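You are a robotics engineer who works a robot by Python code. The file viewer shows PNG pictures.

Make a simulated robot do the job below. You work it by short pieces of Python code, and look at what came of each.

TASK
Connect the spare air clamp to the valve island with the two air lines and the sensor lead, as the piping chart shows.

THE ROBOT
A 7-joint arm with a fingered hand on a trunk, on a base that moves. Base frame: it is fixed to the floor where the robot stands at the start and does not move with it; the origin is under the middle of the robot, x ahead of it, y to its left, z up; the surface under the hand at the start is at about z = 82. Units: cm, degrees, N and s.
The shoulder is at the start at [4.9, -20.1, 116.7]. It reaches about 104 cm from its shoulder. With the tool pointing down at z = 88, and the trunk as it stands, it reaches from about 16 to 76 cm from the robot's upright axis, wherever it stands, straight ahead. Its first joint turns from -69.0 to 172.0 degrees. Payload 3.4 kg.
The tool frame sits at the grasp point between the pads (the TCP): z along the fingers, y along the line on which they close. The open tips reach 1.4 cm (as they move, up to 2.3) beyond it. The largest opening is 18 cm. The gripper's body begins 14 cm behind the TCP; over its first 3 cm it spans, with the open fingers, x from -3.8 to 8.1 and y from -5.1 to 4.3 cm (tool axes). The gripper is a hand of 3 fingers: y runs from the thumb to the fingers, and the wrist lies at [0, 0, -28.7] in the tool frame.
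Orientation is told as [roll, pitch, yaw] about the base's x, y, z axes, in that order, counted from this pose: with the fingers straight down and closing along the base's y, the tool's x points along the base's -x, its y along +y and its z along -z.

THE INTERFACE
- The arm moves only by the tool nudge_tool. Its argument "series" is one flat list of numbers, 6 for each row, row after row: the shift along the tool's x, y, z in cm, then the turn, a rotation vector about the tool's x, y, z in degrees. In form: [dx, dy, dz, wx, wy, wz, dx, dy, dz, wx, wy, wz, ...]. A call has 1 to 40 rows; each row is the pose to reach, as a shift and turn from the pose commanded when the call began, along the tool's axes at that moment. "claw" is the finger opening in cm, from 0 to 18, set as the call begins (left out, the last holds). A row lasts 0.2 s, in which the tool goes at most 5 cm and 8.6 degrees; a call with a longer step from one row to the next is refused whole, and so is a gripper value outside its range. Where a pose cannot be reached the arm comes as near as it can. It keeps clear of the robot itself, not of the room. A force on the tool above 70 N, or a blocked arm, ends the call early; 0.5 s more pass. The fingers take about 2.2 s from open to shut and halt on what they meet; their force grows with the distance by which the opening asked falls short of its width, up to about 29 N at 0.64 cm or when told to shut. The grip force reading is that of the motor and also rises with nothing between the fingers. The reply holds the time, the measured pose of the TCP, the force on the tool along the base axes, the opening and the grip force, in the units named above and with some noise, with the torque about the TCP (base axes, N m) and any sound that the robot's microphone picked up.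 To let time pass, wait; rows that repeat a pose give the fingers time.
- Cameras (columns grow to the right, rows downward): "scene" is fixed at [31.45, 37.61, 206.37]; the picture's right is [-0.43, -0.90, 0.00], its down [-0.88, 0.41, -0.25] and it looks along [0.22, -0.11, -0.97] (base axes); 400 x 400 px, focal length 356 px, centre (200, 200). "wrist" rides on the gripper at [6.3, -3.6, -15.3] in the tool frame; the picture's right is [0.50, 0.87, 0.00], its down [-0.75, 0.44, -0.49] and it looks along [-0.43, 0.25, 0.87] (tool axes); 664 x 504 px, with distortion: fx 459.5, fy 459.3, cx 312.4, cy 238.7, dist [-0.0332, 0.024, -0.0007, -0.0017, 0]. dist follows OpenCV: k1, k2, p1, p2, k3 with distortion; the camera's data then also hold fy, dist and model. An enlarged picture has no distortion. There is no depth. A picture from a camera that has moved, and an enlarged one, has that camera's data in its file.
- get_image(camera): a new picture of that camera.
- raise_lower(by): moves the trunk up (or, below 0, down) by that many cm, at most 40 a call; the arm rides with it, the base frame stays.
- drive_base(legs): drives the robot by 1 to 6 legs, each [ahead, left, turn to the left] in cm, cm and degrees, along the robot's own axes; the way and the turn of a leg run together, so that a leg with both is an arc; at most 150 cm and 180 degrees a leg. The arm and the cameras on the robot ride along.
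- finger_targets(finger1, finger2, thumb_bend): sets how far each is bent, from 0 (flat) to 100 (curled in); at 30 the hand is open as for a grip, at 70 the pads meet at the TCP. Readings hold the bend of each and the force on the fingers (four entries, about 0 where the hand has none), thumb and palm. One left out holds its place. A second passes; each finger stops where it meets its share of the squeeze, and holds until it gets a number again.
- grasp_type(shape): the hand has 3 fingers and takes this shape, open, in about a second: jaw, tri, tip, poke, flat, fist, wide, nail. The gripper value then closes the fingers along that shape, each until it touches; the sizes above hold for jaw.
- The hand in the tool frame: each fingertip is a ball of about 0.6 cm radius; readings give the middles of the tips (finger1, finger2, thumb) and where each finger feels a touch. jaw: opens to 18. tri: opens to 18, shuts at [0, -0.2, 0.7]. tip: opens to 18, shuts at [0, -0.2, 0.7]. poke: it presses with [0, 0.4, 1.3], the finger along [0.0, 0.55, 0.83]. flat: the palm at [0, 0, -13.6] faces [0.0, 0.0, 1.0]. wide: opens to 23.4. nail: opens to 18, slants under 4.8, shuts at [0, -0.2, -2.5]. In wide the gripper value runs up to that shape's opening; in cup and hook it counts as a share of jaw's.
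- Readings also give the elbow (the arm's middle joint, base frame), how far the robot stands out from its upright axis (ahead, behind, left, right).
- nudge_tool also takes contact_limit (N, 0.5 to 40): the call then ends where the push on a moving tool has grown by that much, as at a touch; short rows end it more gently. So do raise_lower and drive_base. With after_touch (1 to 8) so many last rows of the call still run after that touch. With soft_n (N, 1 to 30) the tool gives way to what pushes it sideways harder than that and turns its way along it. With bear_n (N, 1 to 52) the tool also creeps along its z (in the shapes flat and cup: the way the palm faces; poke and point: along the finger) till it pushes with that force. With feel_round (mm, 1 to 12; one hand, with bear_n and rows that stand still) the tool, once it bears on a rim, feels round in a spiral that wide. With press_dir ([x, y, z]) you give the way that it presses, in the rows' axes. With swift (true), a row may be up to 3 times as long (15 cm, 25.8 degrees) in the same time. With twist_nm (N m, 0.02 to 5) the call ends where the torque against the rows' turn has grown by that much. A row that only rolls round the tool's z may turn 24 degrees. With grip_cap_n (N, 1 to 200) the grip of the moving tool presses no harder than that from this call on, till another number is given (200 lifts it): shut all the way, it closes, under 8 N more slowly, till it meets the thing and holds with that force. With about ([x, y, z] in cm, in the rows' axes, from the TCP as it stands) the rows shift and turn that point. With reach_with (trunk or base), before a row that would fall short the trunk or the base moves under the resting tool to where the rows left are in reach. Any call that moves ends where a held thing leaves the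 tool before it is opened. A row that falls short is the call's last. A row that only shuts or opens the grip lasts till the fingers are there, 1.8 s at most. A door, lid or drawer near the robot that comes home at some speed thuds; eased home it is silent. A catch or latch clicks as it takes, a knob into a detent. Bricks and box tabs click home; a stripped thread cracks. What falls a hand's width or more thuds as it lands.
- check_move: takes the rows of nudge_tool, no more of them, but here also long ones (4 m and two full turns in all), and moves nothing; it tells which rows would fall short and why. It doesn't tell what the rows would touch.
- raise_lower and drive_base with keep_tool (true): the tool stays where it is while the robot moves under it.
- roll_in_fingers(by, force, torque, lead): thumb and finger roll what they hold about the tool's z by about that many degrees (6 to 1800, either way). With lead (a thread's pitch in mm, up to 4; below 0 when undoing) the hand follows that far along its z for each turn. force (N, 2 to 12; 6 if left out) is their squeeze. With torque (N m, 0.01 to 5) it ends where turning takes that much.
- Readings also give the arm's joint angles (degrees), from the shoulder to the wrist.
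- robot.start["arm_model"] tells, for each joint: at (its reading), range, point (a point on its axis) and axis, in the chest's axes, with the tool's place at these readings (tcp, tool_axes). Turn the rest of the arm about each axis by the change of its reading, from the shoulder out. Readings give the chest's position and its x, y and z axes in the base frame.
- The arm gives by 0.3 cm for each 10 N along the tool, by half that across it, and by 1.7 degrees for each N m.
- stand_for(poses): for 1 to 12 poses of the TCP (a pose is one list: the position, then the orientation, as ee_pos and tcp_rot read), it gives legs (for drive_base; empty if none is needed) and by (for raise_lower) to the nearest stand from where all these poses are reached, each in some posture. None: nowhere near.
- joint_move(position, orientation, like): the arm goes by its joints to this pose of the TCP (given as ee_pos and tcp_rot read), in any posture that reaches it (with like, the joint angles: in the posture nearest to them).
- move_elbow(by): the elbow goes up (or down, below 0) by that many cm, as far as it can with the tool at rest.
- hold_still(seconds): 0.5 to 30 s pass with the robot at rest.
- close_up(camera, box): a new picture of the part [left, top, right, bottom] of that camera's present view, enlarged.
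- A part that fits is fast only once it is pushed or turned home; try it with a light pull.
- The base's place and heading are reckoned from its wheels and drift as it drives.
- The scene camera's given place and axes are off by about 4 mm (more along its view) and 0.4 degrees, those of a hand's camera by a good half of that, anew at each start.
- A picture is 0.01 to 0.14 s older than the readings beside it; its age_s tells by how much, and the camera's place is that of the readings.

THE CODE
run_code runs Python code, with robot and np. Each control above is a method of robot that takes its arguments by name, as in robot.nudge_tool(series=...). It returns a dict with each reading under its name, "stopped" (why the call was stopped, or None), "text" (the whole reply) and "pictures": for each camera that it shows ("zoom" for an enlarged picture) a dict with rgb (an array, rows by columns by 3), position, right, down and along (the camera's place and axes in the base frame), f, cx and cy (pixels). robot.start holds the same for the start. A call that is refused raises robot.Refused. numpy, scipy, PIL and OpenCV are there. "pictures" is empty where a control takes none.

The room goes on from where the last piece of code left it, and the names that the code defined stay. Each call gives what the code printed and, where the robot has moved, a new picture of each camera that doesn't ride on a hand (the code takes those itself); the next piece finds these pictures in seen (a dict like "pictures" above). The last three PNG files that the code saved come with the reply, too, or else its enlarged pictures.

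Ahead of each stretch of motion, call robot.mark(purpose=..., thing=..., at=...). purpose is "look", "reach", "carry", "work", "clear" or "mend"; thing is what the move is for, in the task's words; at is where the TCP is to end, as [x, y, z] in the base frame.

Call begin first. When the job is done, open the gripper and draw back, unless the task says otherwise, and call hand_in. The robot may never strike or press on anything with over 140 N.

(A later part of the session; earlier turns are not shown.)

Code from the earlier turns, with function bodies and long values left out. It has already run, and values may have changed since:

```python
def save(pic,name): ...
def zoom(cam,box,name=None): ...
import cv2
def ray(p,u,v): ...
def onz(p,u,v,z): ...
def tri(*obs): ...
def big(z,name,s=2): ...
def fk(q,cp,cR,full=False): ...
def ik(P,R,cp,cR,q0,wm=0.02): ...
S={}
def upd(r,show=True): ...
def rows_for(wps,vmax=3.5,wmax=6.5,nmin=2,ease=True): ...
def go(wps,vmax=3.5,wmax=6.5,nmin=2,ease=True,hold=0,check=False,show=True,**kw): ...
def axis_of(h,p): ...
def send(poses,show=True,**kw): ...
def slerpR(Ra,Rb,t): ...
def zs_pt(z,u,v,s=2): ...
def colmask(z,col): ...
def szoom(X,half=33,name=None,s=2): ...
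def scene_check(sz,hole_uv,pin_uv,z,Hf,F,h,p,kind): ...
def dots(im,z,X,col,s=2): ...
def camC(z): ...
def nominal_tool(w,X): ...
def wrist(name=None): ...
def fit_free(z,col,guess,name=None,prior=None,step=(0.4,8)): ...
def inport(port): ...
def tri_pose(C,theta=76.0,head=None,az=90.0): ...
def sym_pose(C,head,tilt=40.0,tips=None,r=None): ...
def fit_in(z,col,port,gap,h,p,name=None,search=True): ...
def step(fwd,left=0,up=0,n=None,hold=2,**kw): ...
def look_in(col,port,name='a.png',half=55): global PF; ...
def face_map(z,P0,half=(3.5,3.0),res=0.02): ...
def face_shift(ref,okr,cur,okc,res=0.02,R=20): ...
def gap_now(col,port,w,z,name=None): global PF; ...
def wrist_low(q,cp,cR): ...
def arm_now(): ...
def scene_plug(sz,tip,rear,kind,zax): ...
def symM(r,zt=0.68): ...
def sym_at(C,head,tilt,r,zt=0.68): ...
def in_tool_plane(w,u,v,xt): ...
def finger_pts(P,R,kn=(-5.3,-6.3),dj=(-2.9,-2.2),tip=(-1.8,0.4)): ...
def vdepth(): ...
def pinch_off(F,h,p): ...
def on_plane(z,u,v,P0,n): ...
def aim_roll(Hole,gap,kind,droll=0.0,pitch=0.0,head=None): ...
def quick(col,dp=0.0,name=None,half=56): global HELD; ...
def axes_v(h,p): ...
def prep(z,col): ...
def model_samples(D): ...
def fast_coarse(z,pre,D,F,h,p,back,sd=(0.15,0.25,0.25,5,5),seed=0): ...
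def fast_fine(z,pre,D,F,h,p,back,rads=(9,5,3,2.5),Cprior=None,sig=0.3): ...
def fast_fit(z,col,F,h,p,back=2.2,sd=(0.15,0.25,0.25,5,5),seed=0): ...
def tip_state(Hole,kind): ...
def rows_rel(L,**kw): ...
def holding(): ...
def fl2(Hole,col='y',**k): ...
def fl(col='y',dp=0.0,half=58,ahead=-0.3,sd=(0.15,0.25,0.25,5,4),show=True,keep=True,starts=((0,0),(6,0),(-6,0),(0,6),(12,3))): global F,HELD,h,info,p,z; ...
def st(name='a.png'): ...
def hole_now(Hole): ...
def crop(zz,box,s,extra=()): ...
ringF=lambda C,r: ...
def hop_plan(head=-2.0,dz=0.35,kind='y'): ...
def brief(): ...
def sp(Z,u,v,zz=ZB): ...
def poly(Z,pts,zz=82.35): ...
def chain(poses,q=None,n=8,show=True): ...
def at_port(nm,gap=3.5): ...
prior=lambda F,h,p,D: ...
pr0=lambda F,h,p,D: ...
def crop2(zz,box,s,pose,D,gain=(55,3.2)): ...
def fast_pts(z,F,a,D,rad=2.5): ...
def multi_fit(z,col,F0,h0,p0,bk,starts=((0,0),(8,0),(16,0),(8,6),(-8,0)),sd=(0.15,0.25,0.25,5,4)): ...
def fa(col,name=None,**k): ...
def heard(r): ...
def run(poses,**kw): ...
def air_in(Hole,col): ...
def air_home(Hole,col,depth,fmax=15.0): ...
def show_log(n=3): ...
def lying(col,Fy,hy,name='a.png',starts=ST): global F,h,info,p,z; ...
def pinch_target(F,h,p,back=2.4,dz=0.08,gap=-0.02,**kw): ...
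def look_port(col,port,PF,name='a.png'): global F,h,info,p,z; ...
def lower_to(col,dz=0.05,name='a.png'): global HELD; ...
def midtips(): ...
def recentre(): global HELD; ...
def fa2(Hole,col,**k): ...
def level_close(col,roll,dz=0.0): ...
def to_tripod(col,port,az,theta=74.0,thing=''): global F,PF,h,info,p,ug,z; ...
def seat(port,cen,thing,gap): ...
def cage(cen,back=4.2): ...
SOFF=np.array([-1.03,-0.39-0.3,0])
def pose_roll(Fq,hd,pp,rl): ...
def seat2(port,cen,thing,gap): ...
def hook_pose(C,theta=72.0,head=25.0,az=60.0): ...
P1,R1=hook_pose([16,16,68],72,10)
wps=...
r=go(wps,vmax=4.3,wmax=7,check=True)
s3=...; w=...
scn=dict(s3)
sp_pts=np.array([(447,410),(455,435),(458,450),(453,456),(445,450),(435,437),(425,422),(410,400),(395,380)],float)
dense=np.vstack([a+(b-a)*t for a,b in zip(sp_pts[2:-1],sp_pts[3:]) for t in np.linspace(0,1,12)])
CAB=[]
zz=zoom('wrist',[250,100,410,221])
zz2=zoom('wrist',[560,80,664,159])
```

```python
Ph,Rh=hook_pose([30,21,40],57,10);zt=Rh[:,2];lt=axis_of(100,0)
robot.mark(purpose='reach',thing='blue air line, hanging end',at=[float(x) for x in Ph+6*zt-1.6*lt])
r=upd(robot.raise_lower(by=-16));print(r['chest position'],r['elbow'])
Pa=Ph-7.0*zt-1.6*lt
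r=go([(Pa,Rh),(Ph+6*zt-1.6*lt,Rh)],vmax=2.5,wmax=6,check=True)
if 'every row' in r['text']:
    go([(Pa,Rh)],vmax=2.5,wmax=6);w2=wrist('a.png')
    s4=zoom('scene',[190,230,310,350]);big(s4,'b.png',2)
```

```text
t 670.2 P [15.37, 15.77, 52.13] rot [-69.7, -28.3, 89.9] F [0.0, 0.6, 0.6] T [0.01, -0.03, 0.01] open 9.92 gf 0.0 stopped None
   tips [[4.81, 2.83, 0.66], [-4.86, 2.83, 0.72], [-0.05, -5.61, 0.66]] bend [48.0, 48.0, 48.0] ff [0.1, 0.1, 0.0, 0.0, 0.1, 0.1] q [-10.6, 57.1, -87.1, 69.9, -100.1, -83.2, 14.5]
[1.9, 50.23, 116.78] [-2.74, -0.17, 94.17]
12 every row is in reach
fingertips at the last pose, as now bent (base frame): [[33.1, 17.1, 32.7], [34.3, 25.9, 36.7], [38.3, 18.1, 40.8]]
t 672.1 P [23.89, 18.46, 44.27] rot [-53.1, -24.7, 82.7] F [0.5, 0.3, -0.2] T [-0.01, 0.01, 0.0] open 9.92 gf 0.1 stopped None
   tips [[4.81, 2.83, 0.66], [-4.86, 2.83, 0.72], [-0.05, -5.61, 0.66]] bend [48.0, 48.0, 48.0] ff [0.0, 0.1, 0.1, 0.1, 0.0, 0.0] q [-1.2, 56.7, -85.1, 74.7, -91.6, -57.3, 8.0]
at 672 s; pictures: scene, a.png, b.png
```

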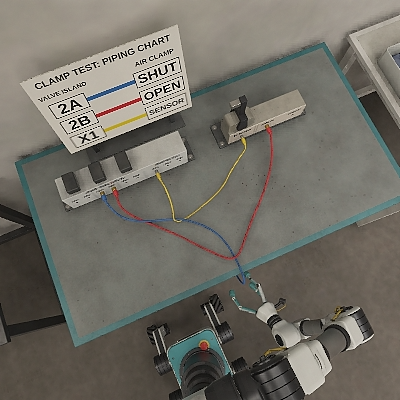

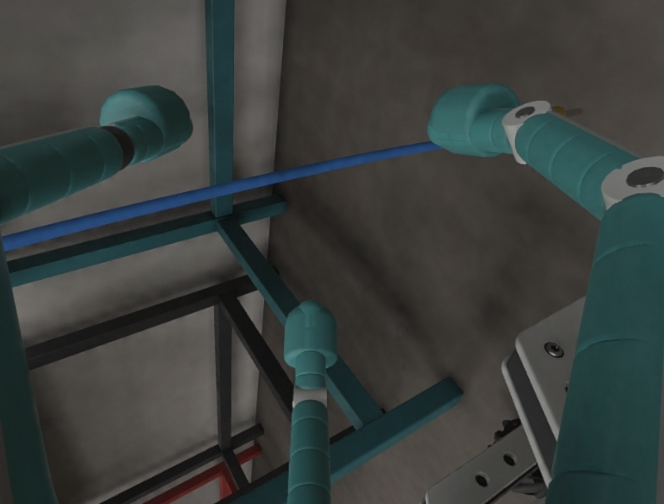

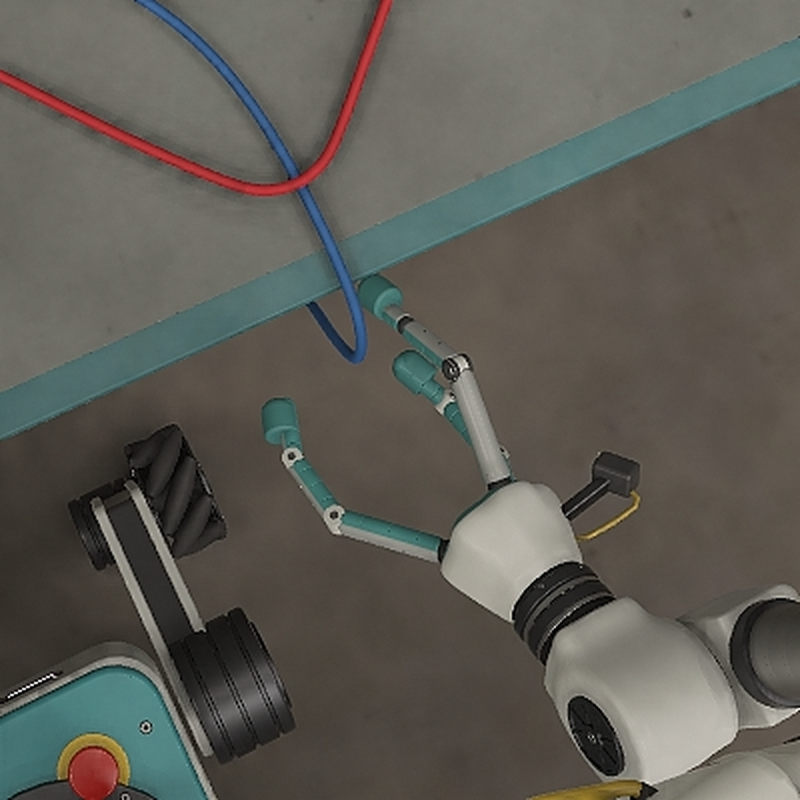

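```python
import inspect
w3=wrist('w3.png')
sc=robot.get_image(camera='scene')['pictures']['scene']; big(sc,'sc.png',2)
print(S['P'],S['R'],Ph,Rh,zt,lt)
T=np.array(S['r']['fingertips']);print([ (S['R']@t+S['P']).round(1) for t in T])
print(w3['position'],w['position'])
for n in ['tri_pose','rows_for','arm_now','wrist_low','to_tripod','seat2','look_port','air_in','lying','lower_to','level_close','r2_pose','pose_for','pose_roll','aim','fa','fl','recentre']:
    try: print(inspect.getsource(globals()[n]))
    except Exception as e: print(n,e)
```

```text
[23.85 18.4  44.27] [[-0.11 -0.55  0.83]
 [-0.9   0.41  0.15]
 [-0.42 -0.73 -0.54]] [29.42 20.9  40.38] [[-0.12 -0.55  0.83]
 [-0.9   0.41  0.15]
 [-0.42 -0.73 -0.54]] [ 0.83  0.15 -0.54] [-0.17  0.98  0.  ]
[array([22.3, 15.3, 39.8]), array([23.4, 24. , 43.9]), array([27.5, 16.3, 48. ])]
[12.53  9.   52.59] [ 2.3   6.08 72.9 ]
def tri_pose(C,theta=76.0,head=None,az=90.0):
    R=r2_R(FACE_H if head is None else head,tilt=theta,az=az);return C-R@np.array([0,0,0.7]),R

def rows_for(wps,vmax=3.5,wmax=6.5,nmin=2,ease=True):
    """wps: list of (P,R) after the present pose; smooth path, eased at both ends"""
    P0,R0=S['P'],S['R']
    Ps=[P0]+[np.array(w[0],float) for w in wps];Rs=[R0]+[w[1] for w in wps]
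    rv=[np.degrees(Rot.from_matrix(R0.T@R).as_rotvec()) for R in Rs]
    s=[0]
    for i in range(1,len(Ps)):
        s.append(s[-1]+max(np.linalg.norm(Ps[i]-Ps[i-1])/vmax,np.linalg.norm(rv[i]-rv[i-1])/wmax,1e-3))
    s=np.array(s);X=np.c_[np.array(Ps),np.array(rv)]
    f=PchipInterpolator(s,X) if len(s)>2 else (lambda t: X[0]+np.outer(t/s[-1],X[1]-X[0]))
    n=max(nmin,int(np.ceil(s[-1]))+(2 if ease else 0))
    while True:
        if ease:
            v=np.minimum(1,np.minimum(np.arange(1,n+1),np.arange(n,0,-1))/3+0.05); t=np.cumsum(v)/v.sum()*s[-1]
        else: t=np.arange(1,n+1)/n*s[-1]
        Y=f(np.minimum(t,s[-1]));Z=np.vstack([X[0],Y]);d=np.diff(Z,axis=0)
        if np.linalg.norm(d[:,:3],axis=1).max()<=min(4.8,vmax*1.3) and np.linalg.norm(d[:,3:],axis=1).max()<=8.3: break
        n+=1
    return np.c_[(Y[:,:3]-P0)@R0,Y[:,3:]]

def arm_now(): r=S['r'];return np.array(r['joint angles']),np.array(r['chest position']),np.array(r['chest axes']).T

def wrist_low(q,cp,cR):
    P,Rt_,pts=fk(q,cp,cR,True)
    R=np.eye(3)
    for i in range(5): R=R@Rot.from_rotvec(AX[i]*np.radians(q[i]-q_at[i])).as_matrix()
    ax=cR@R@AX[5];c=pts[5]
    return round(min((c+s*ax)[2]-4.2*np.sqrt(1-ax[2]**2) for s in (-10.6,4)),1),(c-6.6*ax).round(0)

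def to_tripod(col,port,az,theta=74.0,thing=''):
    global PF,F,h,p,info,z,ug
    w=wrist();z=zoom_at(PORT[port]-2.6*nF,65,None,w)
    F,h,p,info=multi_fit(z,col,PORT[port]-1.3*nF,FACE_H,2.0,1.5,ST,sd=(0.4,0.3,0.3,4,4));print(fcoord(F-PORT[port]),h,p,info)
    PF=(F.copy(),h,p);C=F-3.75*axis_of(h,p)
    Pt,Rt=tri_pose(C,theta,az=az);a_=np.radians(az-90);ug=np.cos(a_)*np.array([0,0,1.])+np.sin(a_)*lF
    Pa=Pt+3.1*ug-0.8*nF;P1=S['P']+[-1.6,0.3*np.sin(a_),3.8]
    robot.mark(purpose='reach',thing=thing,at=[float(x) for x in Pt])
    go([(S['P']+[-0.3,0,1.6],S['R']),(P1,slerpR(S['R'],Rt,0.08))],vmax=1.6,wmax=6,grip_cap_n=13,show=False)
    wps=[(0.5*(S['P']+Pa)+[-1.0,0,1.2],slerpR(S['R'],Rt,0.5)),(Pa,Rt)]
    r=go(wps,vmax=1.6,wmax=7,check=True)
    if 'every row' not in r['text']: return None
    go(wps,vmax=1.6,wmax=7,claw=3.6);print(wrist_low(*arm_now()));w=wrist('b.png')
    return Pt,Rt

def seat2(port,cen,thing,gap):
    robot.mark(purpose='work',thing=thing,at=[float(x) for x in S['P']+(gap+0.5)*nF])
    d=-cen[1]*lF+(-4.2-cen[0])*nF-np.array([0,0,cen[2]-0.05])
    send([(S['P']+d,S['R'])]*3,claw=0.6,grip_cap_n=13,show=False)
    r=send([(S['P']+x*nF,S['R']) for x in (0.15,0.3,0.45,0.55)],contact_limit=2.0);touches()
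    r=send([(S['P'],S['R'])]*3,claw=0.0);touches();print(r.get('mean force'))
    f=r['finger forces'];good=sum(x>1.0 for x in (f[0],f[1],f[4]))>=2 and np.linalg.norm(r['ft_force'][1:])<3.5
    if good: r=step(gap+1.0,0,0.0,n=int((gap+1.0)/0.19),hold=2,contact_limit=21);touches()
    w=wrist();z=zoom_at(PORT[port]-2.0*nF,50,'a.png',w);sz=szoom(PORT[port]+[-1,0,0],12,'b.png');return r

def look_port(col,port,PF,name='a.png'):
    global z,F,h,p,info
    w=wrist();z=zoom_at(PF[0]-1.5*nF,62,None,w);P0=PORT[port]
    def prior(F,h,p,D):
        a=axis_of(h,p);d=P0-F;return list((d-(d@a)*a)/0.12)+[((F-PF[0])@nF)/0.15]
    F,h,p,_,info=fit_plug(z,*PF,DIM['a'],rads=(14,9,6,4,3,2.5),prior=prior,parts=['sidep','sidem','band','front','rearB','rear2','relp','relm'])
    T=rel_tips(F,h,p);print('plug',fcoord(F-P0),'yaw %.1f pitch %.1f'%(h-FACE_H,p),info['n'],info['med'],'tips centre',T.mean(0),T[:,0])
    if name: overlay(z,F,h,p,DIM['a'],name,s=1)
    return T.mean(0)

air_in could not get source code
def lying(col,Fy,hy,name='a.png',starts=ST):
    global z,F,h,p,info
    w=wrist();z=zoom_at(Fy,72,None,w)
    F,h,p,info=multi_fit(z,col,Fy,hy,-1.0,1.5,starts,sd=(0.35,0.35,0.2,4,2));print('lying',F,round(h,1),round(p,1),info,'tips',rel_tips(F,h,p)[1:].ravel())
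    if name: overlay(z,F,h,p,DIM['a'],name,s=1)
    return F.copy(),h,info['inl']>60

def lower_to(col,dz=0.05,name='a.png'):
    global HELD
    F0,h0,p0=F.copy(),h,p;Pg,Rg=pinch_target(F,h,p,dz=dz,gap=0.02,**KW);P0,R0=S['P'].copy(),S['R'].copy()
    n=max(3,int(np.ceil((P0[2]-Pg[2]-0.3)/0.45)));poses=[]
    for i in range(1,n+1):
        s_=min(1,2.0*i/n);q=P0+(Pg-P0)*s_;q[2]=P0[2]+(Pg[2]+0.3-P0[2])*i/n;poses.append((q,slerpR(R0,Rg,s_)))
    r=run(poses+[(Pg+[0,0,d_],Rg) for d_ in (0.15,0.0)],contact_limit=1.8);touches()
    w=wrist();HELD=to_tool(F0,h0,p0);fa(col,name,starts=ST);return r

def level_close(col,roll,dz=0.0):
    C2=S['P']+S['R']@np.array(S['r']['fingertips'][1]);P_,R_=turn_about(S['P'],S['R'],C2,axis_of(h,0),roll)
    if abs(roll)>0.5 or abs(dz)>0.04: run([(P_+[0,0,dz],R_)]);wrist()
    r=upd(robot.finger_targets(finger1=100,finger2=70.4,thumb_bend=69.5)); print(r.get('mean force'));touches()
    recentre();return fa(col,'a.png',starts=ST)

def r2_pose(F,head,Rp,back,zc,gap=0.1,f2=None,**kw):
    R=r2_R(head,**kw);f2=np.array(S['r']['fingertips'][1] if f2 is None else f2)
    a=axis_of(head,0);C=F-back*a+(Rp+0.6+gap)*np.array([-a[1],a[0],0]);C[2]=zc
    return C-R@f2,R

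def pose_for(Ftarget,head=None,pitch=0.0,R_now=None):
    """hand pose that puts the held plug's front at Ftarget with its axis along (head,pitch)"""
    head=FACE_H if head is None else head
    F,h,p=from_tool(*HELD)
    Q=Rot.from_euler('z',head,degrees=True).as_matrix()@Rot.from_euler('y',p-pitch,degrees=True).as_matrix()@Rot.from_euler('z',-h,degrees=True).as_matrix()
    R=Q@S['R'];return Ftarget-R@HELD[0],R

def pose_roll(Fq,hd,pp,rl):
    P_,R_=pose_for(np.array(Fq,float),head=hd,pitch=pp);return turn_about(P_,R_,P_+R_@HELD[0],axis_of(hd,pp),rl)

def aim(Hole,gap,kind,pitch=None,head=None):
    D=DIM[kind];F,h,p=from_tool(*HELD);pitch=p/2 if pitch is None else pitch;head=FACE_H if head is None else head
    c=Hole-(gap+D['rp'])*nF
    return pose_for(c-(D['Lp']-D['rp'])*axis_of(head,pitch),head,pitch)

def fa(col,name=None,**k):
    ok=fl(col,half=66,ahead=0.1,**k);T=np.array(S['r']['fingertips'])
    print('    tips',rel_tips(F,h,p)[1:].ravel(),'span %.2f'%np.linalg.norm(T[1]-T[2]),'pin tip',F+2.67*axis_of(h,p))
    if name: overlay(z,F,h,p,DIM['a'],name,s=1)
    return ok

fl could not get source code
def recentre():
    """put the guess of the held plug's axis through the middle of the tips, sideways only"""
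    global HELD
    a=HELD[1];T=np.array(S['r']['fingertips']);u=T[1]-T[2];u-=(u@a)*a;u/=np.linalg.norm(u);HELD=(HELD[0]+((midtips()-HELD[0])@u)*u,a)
at 672 s; pictures: w3.png, sc.png
```

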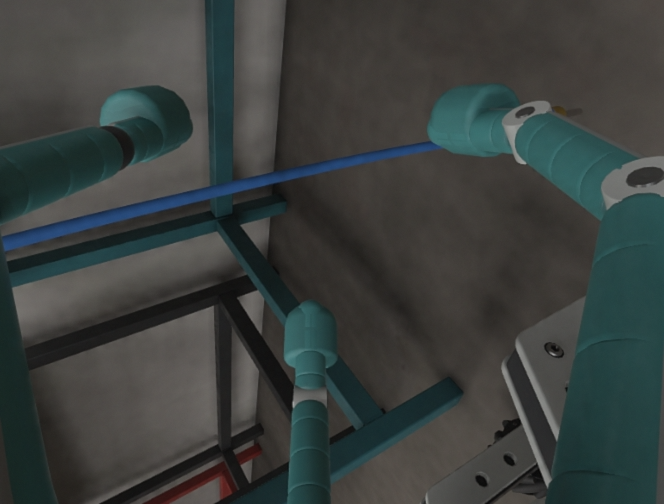

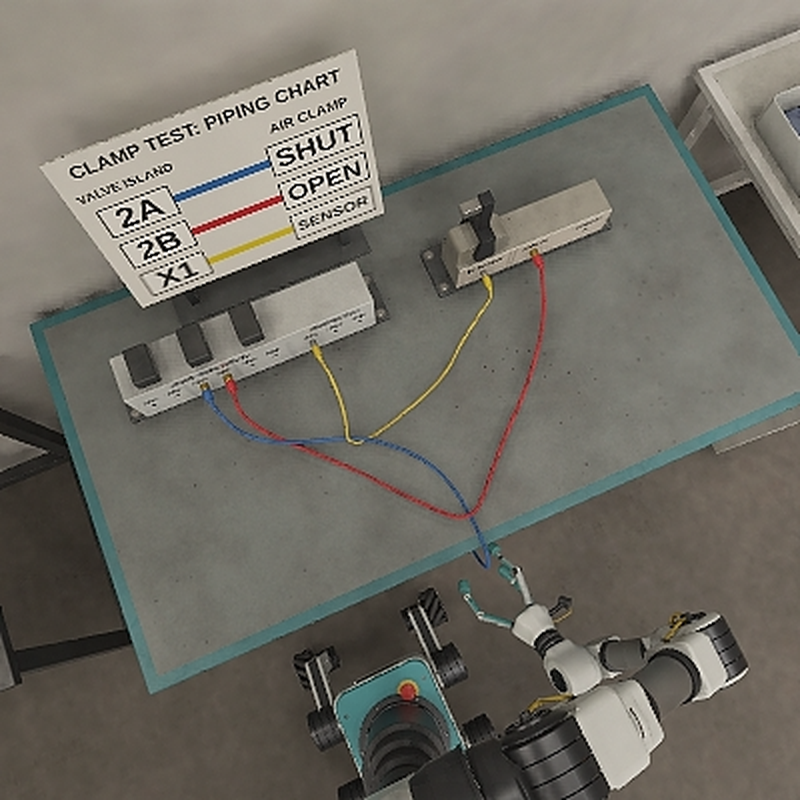

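```python
def blue_px(p):
    a=np.asarray(p['rgb']).astype(int);m=(a[...,2]-a[...,0]>45)&(a[...,2]-a[...,1]>25)
    return m
def centre_line(p,step=12):
    m=blue_px(p);ys,xs=np.nonzero(m)
    X=np.c_[xs,ys].astype(float);c=X.mean(0);u,s,vt=np.linalg.svd(X-c,full_matrices=False);d=vt[0];t=(X-c)@d
    out=[]
    for t0 in np.arange(t.min()+8,t.max()-8,step):
        k=(np.abs(t-t0)<3)
        if k.sum()>6:
            out.append(np.r_[X[k].mean(0),k.sum()/6.0])
    return np.array(out)
c3=centre_line(w3);c1=centre_line(w)
save(w,'w1.png')
print(len(c3),len(c1))
R1=[ray(w,u,v) for u,v,_ in c1]
for u,v,wd in c3[::3]:
    o,d=ray(w3,u,v);best=None
    # fine search along polyline of other view
    for i in range(len(c1)-1):
        for s_ in np.linspace(0,1,7):
            q=c1[i]*(1-s_)+c1[i+1]*s_
            X,e=tri((w3,u,v),(w,q[0],q[1]))
            if best is None or e[0]<best[1]: best=(X,e[0])
    depth=(best[0]-o)@np.array(w3['along'])
    print((round(u),round(v)),best[0].round(1),best[1],'width px',round(wd,1),'-> dia',round(wd*depth/459.5,2),' tool',((best[0]-S['P'])@S['R']).round(1))
```

```text
36 41
(431, 146) [31.1 22.1 29.8] 0.01 width px 6.8 -> dia 0.45  tool [ 1.9  8.1 14.4]
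(396, 152) [30.9 21.8 33.1] 0.02 width px 8.5 -> dia 0.53  tool [ 0.8  5.6 12.5]
(361, 159) [31.5 22.1 35.4] 0.01 width px 8.5 -> dia 0.52  tool [-0.5  3.7 11.7]
(325, 166) [29.9 21.1 39.2] 0.11 width px 8.8 -> dia 0.47  tool [-1.   1.4  8.1]
(290, 174) [30.9 21.7 40.8] 0.05 width px 9.2 -> dia 0.5  tool [-2.3 -0.   8.2]
(255, 182) [32.  22.4 42.4] 0.01 width px 9.8 -> dia 0.54  tool [-3.7 -1.5  8.4]
(220, 190) [33.3 23.1 44. ] 0.08 width px 10.8 -> dia 0.61  tool [-5.2 -3.   8.6]
(185, 198) [30.3 21.3 46.9] 0.1 width px 10.8 -> dia 0.51  tool [-4.4 -4.3  4.3]
(150, 207) [31.5 22.1 48.3] 0.01 width px 11.2 -> dia 0.54  tool [-5.9 -5.6  4.7]
(115, 215) [32.9 22.9 49.7] 0.07 width px 11.8 -> dia 0.59  tool [-7.4 -7.1  5.2]
(80, 224) [30.7 21.6 51.5] 0.05 width px 12.3 -> dia 0.53  tool [-6.7 -7.7  2.2]
(45, 233) [32.  22.4 52.9] 0.05 width px 12.5 -> dia 0.56  tool [-8.2 -9.1  2.7]
at 672 s; pictures: w1.png
```

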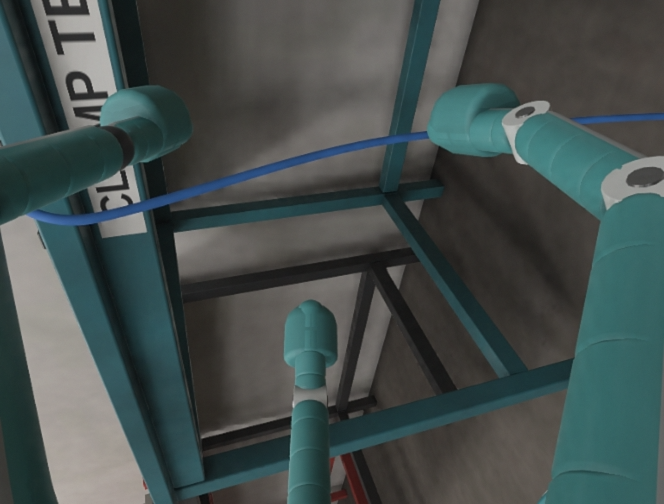

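```python
from scipy.ndimage import map_coordinates
def width_at(u,v,half=30):
    zz=zoom('wrist',[int(u-half*664/504),int(v-half),int(u+half*664/504),int(v+half)])
    a=np.asarray(zz['rgb']).astype(float);b=(a[...,2]-a[...,0])/(a.sum(2)+10)
    ws=[];cs=[]
    for x in range(200,460,10):
        col=b[:,x-3:x+4].mean(1);pk=np.percentile(col,95);bg=np.median(col);m=np.nonzero(col>(pk+bg)/2)[0]
        ws.append(len(m));cs.append((x,m.mean()))
    cs=np.array(cs);sl=np.polyfit(cs[:,0],cs[:,1],1)
    wpx=np.median(ws)/np.sqrt(1+sl[0]**2)
    uc=330;vc=np.polyval(sl,uc)
    o,d=ray(zz,uc,vc);dist=0.6*zz['f']/wpx
    return o+d*dist,wpx,zz
for u,v in [(400,151),(340,163),(280,176),(220,190),(160,205),(100,219)]:
    X,wp,zz=width_at(u,v);print((u,v),X.round(1),round(wp,1),((X-S['P'])@S['R']).round(1))
save(zz,'a.png')
sz=szoom([29,21,75],30,'b.png')
```

```text
(400, 151) [30.1 21.2 33.7] 80.6 [ 1.1  5.4 11.3]
(340, 163) [30.6 21.5 37.8] 87.0 [-0.8  2.2  9.6]
(280, 176) [28.6 20.2 42.9] 105.7 [-1.6 -0.9  4.9]
(220, 190) [30.7 21.5 45. ] 99.3 [-3.9 -3.1  5.7]
(160, 205) [28.1 19.8 48.7] 118.9 [-3.6 -5.   1.3]
(100, 219) [28.3 19.9 50.9] 119.0 [-4.7 -6.7  0.3]
at 672 s; pictures: a.png, b.png
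```

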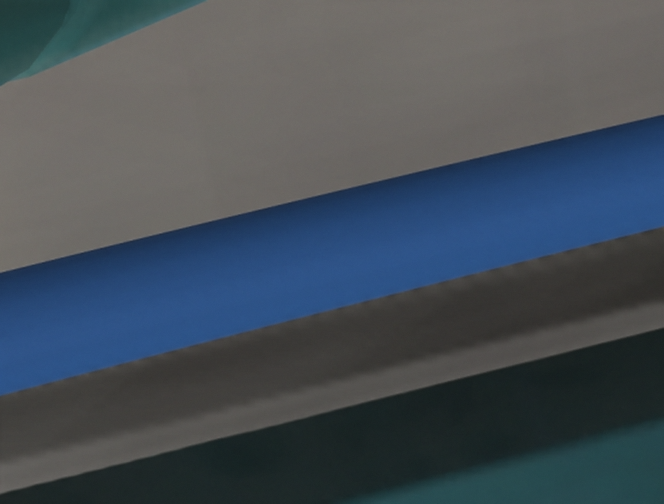

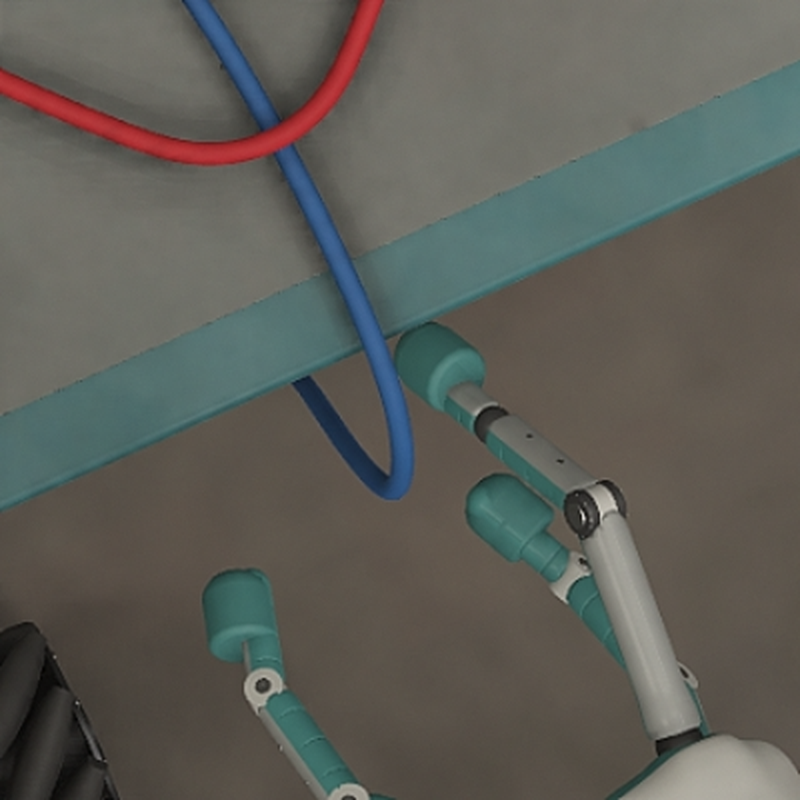

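```python
A1=Ph+6*zt-1.4*lt
path=[(A1,Rh),hook_pose([27,12,40],57,0,62),hook_pose([22,-2,46],57,-20,70),hook_pose([21,-15,60],57,-35,80),hook_pose([21,-21,78],57,-45,90),hook_pose([21,-21,96],57,-45,90)]
q=chain(path)
robot.mark(purpose='reach',thing='blue air line',at=[float(x) for x in A1])
r=go([(A1,Rh)],vmax=2.0,wmax=6)
w4=wrist('a.png')
```

```text
[35. 20. 37.] [  8.  44. -81.  55. -98. -45.  18.] 0.0 elbow [ 5.  6. 87.] (np.float64(46.7), array([11., 10., 52.]))
[26. 12. 40.] [ -4.  51. -75.  63. -92. -54.  15.] 0.0 elbow [-0.  2. 90.] (np.float64(49.9), array([ 2.,  6., 55.]))
[21. -2. 46.] [-13.  62. -72.  73. -74. -62.  11.] 0.0 elbow [-3. -2. 97.] (np.float64(56.4), array([-4.,  1., 61.]))
[ 21. -15.  60.] [-12.  87. -81.  94. -56. -68.   8.] 0.0 elbow [  2.  -8. 111.] (np.float64(71.5), array([-3., -6., 76.]))
[ 21. -21.  78.] [ -3. 115. -91. 116. -49. -65.   6.] 0.0 elbow [  5.  -6. 130.] (np.float64(89.5), array([-1., -8., 95.]))
[ 21. -21.  96.] [ 10. 146. -96. 126. -63. -45.  20.] 0.0 elbow [  1.   6. 146.] (np.float64(106.9), array([  0.,  -9., 114.]))
t 674.3 P [34.85, 20.51, 37.17] rot [-53.1, -24.7, 82.7] F [0.1, 0.2, -0.3] T [-0.02, 0.02, 0.0] open 9.92 gf 0.1 stopped None
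   tips [[4.81, 2.83, 0.66], [-4.86, 2.83, 0.72], [-0.05, -5.61, 0.66]] bend [48.0, 48.0, 48.0] ff [0.0, 0.0, 0.0, 0.0, 0.0, 0.0] q [9.7, 43.9, -84.4, 55.1, -95.7, -47.0, 16.8]
at 674 s; pictures: scene, a.png
```

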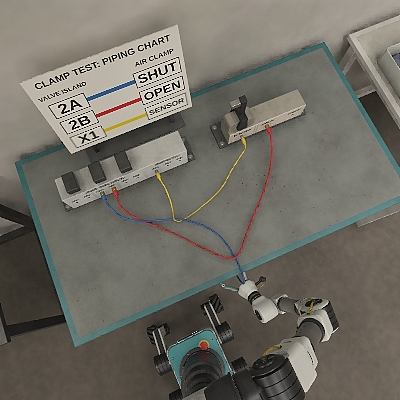

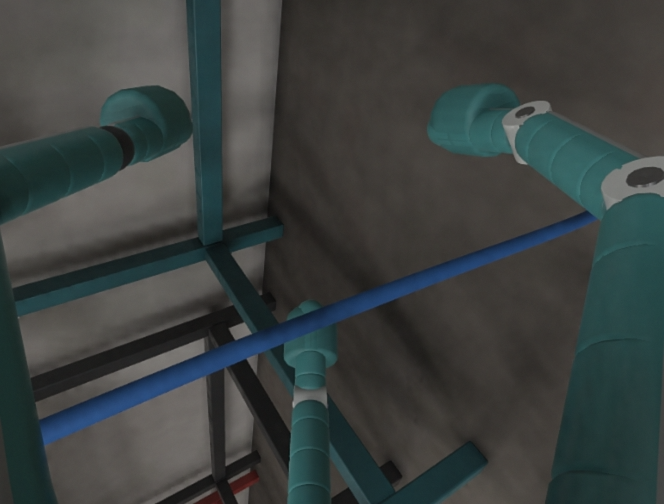

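```python
robot.mark(purpose='mend',thing='blue air line (free end hanging over the bench edge)',at=[float(x) for x in path[2][0]])
r=send([(S['P'],S['R'])],claw=0.0,grip_cap_n=13)
w5=wrist('a.png')
```

```text
t 677.9 P [34.86, 20.48, 37.16] rot [-53.1, -24.7, 82.7] F [0.0, -1.5, -0.3] T [0.01, 0.03, 0.02] open 0.0 gf 8.3 stopped None
   tips [[0.72, 0.38, 0.83], [-0.62, 0.37, 0.89], [-0.09, -0.35, 0.71]] bend [69.0, 69.0, 70.0] ff [0.1, 0.0, 0.1, 0.1, 0.1, 0.0] q [9.7, 43.9, -84.3, 55.1, -95.7, -47.0, 16.8]
at 678 s; pictures: scene, a.png
```

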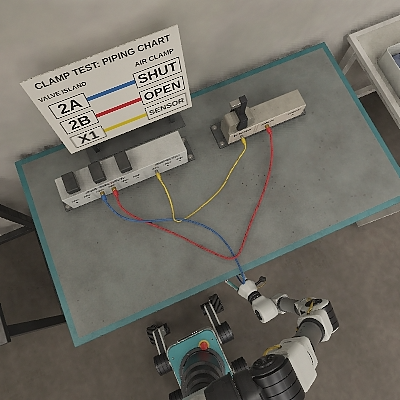

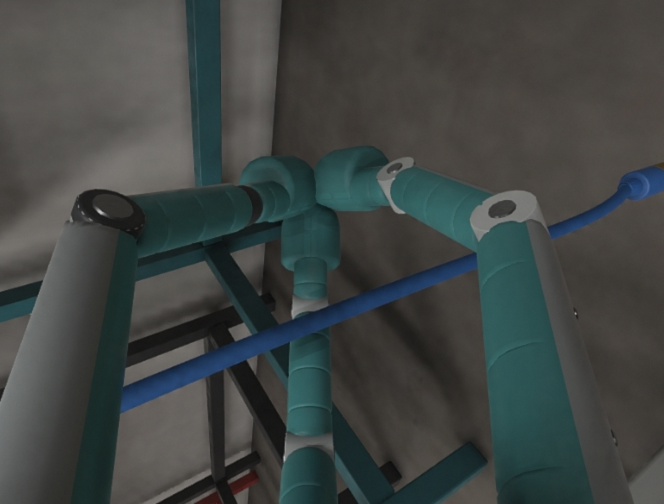

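```python
robot.mark(purpose='mend',thing='blue air line (free end hanging over the bench edge)',at=[float(x) for x in path[4][0]])
r=go(path[1:5],vmax=2.2,wmax=5,check=True)
if 'every row' in r['text']:
    r=go(path[1:5],vmax=2.2,wmax=5)
    w5=wrist('a.png');sc=robot.get_image(camera='scene')['pictures']['scene']; big(sc,'sc.png',2)
```

```text
33 every row is in reach
fingertips at the last pose, as now bent (base frame): [[20.2, -21.4, 77.6], [21.1, -20.5, 77.6], [20.9, -21.2, 78.1]]
t 685.6 P [20.38, -20.7, 78.4] rot [-56.9, 0.0, 44.8] F [-0.4, 0.3, -0.9] T [-0.01, 0.02, 0.02] open 0.0 gf 13.4 stopped None
   tips [[0.53, 0.41, 0.7], [-0.4, 0.42, 0.78], [0.05, -0.2, 0.72]] bend [70.0, 70.0, 70.0] ff [0.1, 0.0, 0.0, 0.0, 0.0, 0.1] q [-18.4, 117.0, -82.9, 116.8, -47.8, -70.5, 13.2]
at 686 s; pictures: scene, a.png, sc.png
```

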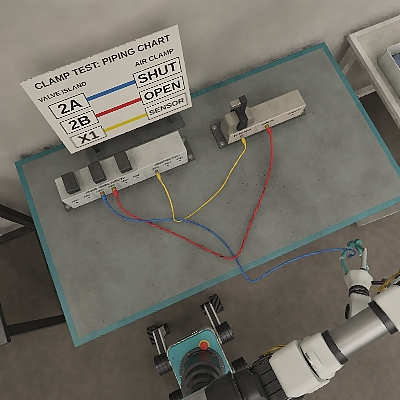

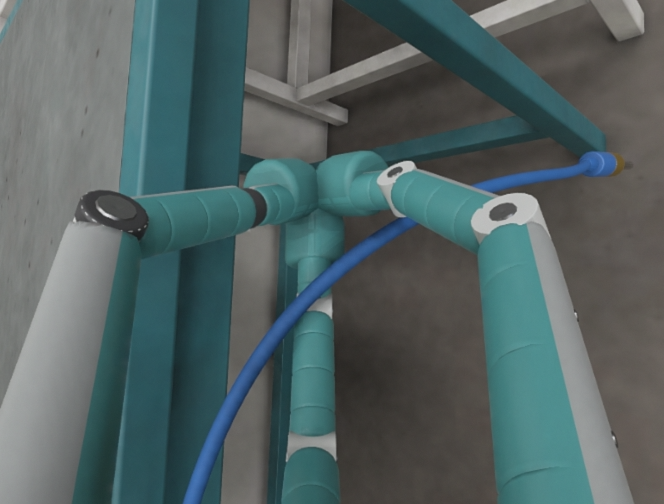

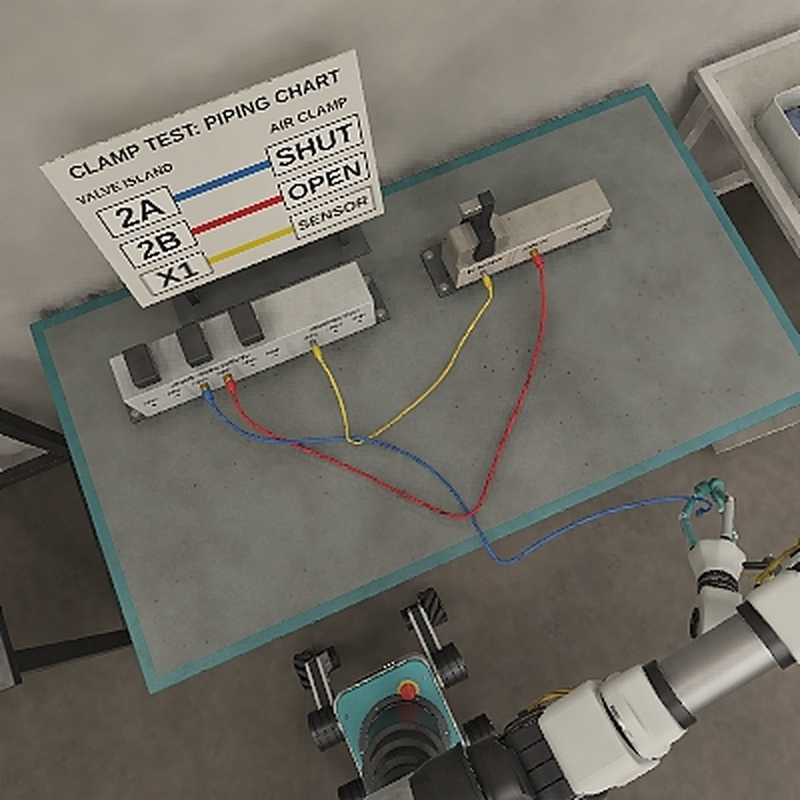

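```python
sz=szoom([20,-20,72],22,'b.png')
zz=zoom('wrist',[560,130,660,206],'a.png')
print(S['P'])
```

```text
[ 20.48 -20.59  78.33]
at 686 s; pictures: b.png, a.png
```

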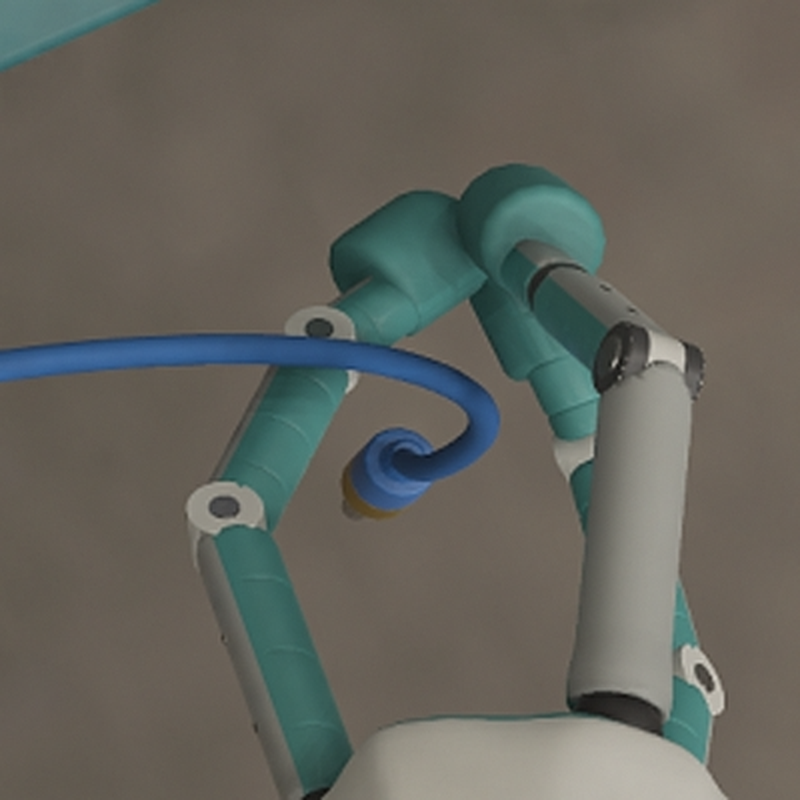

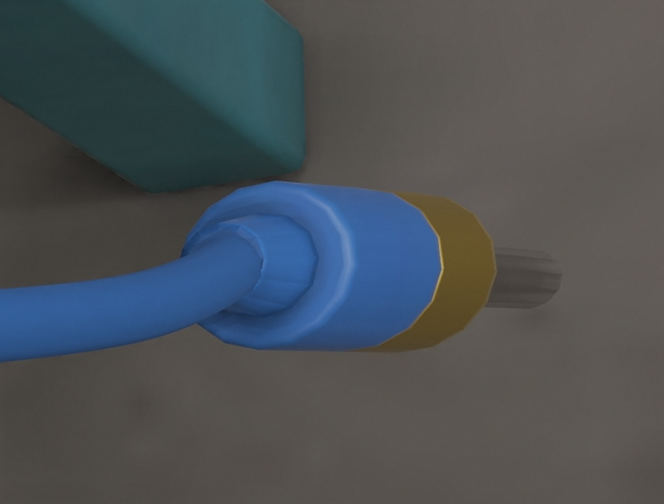

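```python
szc=dict(sz);szc['position']=np.array(sz['position'])+SOFF
rear,e1=tri((zz,268,262),(szc,*zs_pt(sz,397,452)));tip,e2=tri((zz,548,278),(szc,*zs_pt(sz,351,508)))
print(rear,e1,tip,e2,np.linalg.norm(rear-tip),'rel TCP',tip-S['P'])
q0,cp,cR=arm_now();print(q0,cp)
def chain2(poses,P,R,q,cp,cR,n=8):
    q=q.copy()
    for P1,R1 in poses:
        for t in np.linspace(0,1,n+1)[1:]: q,e=ik(P+(P1-P)*t,slerpR(R,R1,t),cp,cR,q,wm=0.005)
        P,R=P1,R1;pts=fk(q,cp,cR,True)[2]
        print(P1.round(0),q.round(0),round(e,2),'elbow',pts[3].round(0),wrist_low(q,cp,cR))
    return q
up=np.array([0,0,16.])
p2=[hook_pose([21,-20,108],57,-45,100),hook_pose([38,-24,110],57,-40,110),hook_pose([58,-28,108],57,-35,120),hook_pose([56,-28,102],57,-35,120),hook_pose([46,-26,92],50,-30,120),hook_pose([38,-22,87],45,-25,120)]
q=chain2(p2,S['P']+up,S['R'],q0,cp+up,cR)
```

```text
[ 16.68 -26.07  56.36] [0.35, 0.35] [ 15.45 -26.8   50.66] [0.37, 0.37] 5.875550432056635 rel TCP [ -5.02  -6.21 -27.67]
[-18.4 117.  -82.9 116.8 -47.8 -70.5  13.2] [  2.12  50.01 116.39]
[ 21. -20. 108.] [  6. 140. -96. 127. -58. -53.   5.] 0.0 elbow [  3.   3. 159.] (np.float64(119.1), array([ -0.,  -8., 125.]))
[ 38. -24. 110.] [ 38. 127. -84. 119. -18. -27. -60.] 0.0 elbow [ -8.  -3. 150.] (np.float64(116.8), array([ 14., -11., 122.]))
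[ 58. -28. 108.] [  1. 108. -37.  94.   7. -22. -91.] 0.0 elbow [  7.  -7. 142.] (np.float64(113.4), array([ 33., -15., 119.]))
[ 56. -28. 102.] [  4. 102. -43.  91.  -5. -23. -84.] 0.0 elbow [  6.  -8. 138.] (np.float64(107.7), array([ 31., -15., 114.]))
[ 46. -26.  92.] [ 12. 103. -64.  88. -49. -15. -41.] 0.0 elbow [  4.  -8. 138.] (np.float64(105.2), array([ 23., -20., 110.]))
[ 38. -22.  87.] [  7. 106. -70.  91. -72. -19. -19.] 0.0 elbow [  4.  -8. 140.] (np.float64(103.1), array([ 17., -19., 109.]))
at 686 s; pictures: none, as the robot has not moved
```

```python
robot.mark(purpose='mend',thing='blue air line (free end lifted back onto the bench)',at=[float(x) for x in S['P']+[0,0,16]])
r=upd(robot.raise_lower(by=16));w5=wrist('a.png')
W=[hook_pose([22,-17,109],57,-45,105),hook_pose([29,-17,114],57,-43,118),hook_pose([42,-20,113.5],55,-38,138),hook_pose([58,-24,113],52,-32,160),
   hook_pose([54,-26,102],45,-28,175),hook_pose([47,-27,93],38,-25,190),hook_pose([41,-27,86],30,-20,200)]
q=chain(W)
r=go(W[:4],vmax=2.2,wmax=5,check=True)
```

```text
t 688.4 P [20.16, -20.8, 94.27] rot [-56.9, 0.0, 44.8] F [0.4, -0.9, 0.0] T [-0.04, -0.01, 0.03] open 0.0 gf 12.9 stopped None
   tips [[0.53, 0.41, 0.7], [-0.4, 0.42, 0.78], [0.05, -0.2, 0.72]] bend [70.0, 70.0, 70.0] ff [0.0, 0.0, 0.0, 0.0, 0.0, 0.0] q [-5.7, 115.2, -89.7, 116.6, -46.8, -62.3, 3.4]
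[ 22. -17. 109.] [ 14. 140. -95. 134. -47. -46. -19.] 0.0 elbow [ -6.   3. 159.] (np.float64(120.2), array([ -0.,  -4., 125.]))
[ 29. -17. 114.] [ 31. 141. -87. 136. -21. -34. -62.] 0.0 elbow [-13.   3. 156.] (np.float64(121.3), array([  6.,  -3., 127.]))
[ 42. -20. 114.] [  23.  126.  -66.  123.    3.  -30. -102.] 0.0 elbow [ -6.  -3. 152.] (np.float64(120.2), array([ 18.,  -6., 126.]))
[ 58. -24. 113.] [ -19.  127.  -33.   92.   -2.   -9. -104.] 0.0 elbow [ 10.  -2. 152.] (np.float64(122.7), array([ 34., -15., 128.]))
[ 54. -26. 102.] [ -2.  98. -22.  75. -90.  25. -66.] 0.0 elbow [  4.  -8. 136.] (np.float64(117.8), array([ 34., -22., 124.]))
[ 47. -27.  94.] [  23.   96.  -59.   72.  -69.   20. -105.] 0.0 elbow [  2.  -9. 134.] (np.float64(111.4), array([ 27., -25., 116.]))
[ 41. -27.  87.] [  34.   94.  -80.   69.  -46.   21. -140.] 0.0 elbow [  1.  -9. 132.] (np.float64(104.7), array([ 23., -26., 110.]))
27 every row is in reach
fingertips at the last pose, as now bent (base frame): [[58.0, -24.4, 113.3], [57.8, -23.9, 112.6], [58.2, -23.7, 113.1]]
at 691 s; pictures: scene, a.png
```

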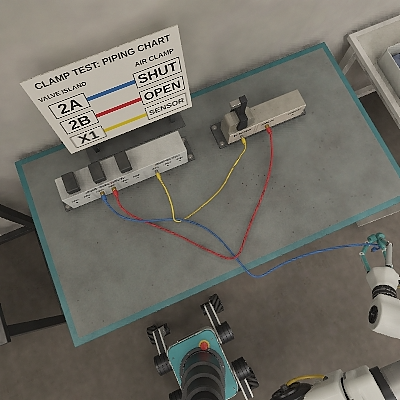

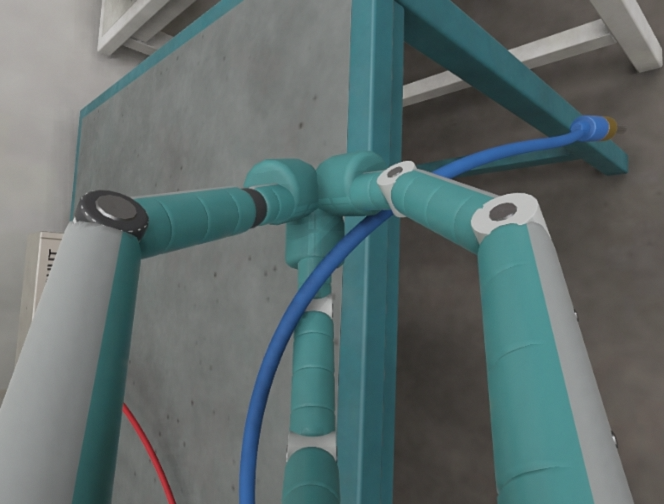

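```python
def gold_c(z_):
    a=np.asarray(z_['rgb']).astype(int);m=(a[...,0]-a[...,2]>45)&(a[...,1]-a[...,2]>28)&(a[...,0]-a[...,1]<45)&(a[...,0]>60)
    n,lab,st,c=cv2.connectedComponentsWithStats(m.astype(np.uint8))
    if n<2: return None
    i=1+np.argmax(st[1:,4]);return c[i],st[i]
zz=zoom('wrist',[555,90,655,166],'a.png');sz=szoom([19,-24,76],22,'b.png')
print(gold_c(zz),gold_c(sz))
szc=dict(sz);szc['position']=np.array(sz['position'])+SOFF
g1,g2=gold_c(zz),gold_c(sz)
if g1 and g2:
    X,e=tri((zz,*g1[0]),(szc,*g2[0]));print(X,e,X-S['P'])
```

```text
(array([427.86, 263.35]), array([ 372,  192,   96,  144, 7255], dtype=int32)) (array([256.33, 232.31]), array([247, 227,  23,  10,  78], dtype=int32))
[ 15.56 -28.62  70.78] [0.03, 0.03] [ -4.71  -7.92 -23.45]
at 692 s; pictures: a.png, b.png
```

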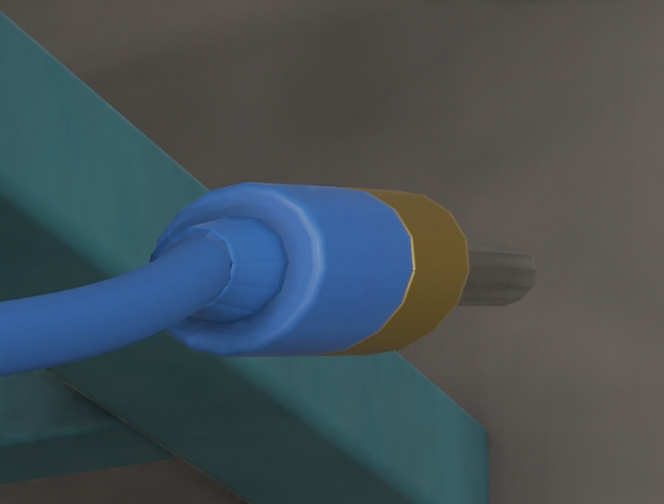

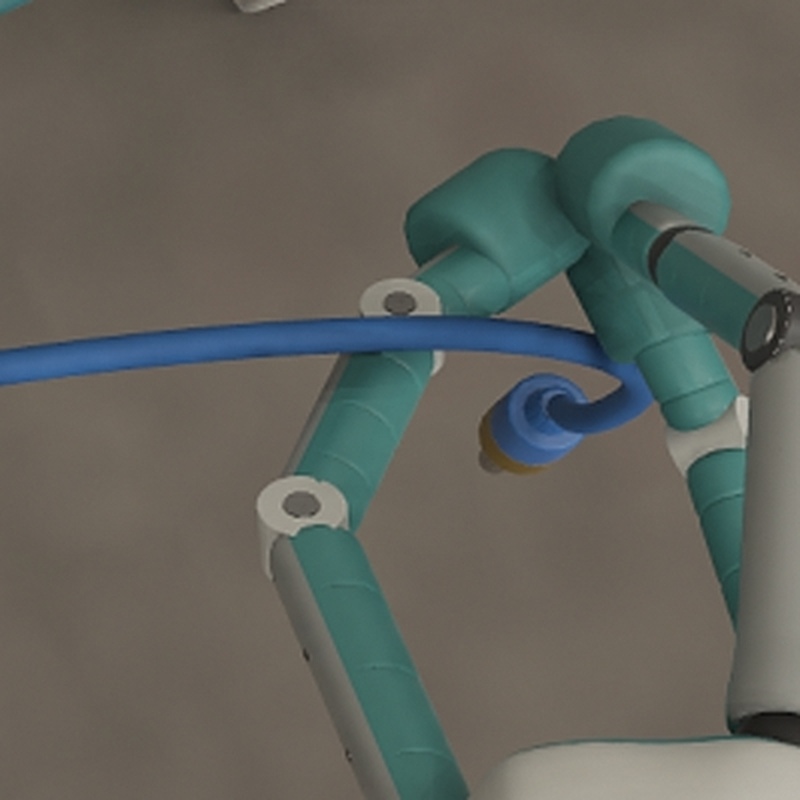

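```python
W=[hook_pose([22,-17,108],57,-45,103),hook_pose([29,-16,113],57,-43,116),hook_pose([41,-18,112.5],55,-38,134),hook_pose([55,-21,112],52,-32,152)]
robot.mark(purpose='mend',thing='blue air line (free end lifted back onto the bench)',at=[float(x) for x in W[3][0]])
r=go(W,vmax=1.9,wmax=4,hold=3)
w5=wrist('a.png');sc=robot.get_image(camera='scene')['pictures']['scene']; big(sc,'sc.png',2)
```

```text
t 699.3 P [54.65, -20.56, 112.52] rot [-30.9, 44.0, 107.4] F [-1.0, -0.2, -0.2] T [0.01, -0.02, -0.02] open 0.0 gf 12.2 stopped None
   tips [[0.43, 0.41, 0.68], [-0.4, 0.42, 0.78], [0.05, -0.2, 0.72]] bend [70.0, 70.0, 70.0] ff [0.1, 0.0, 0.1, 0.1, 0.1, 0.0] q [-17.9, 133.6, -39.5, 97.1, -31.0, -11.2, -61.8]
at 700 s; pictures: scene, a.png, sc.png
```

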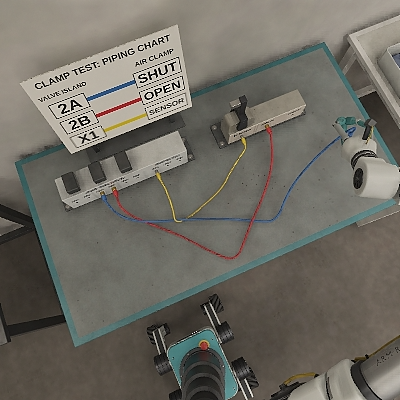

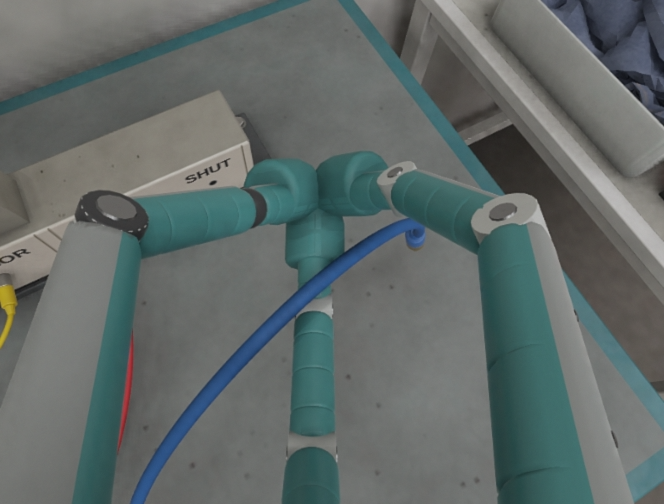

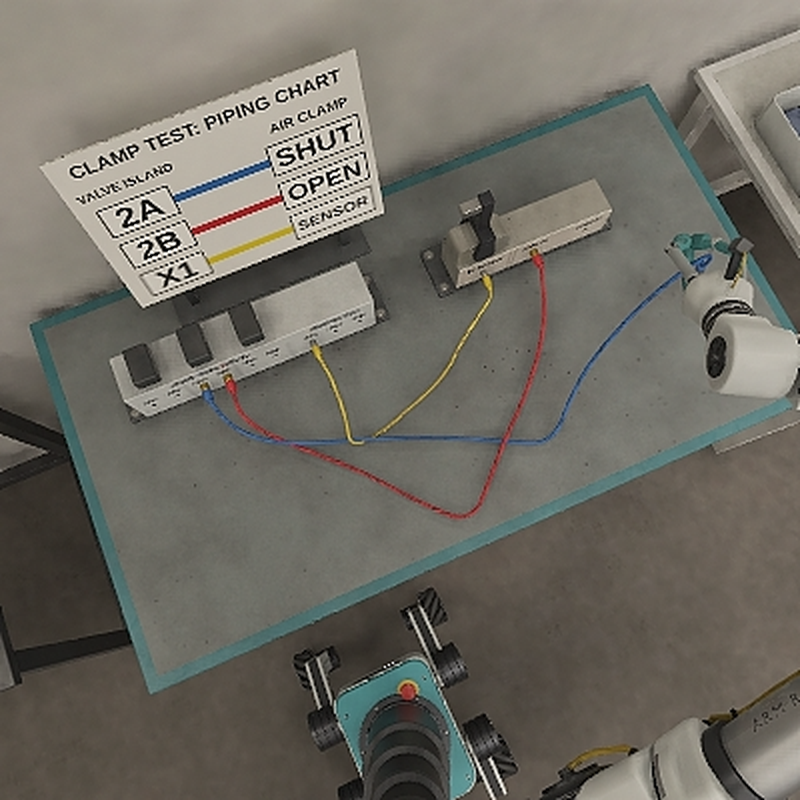

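```python
zz=zoom('wrist',[385,212,445,258],'a.png');sz=szoom([55,-25,103],24,'b.png')
for px in [(352,438),(500,440),(545,440),(560,415),(580,375)]:
    print(px,sp(sc,*px).round(1))
print(onz(w5,415,240,86),onz(w5,415,240,82))
```

```text
(352, 438) [56.5 34.1 82.8]
(500, 440) [45.  10.6 82.8]
(545, 440) [41.6  3.4 82.8]
(560, 415) [44.5 -1.1 82.8]
(580, 375) [49.5 -7.9 82.8]
[ 57.48 -34.93  86.  ] [ 58.34 -36.71  82.  ]
at 700 s; pictures: a.png, b.png
```

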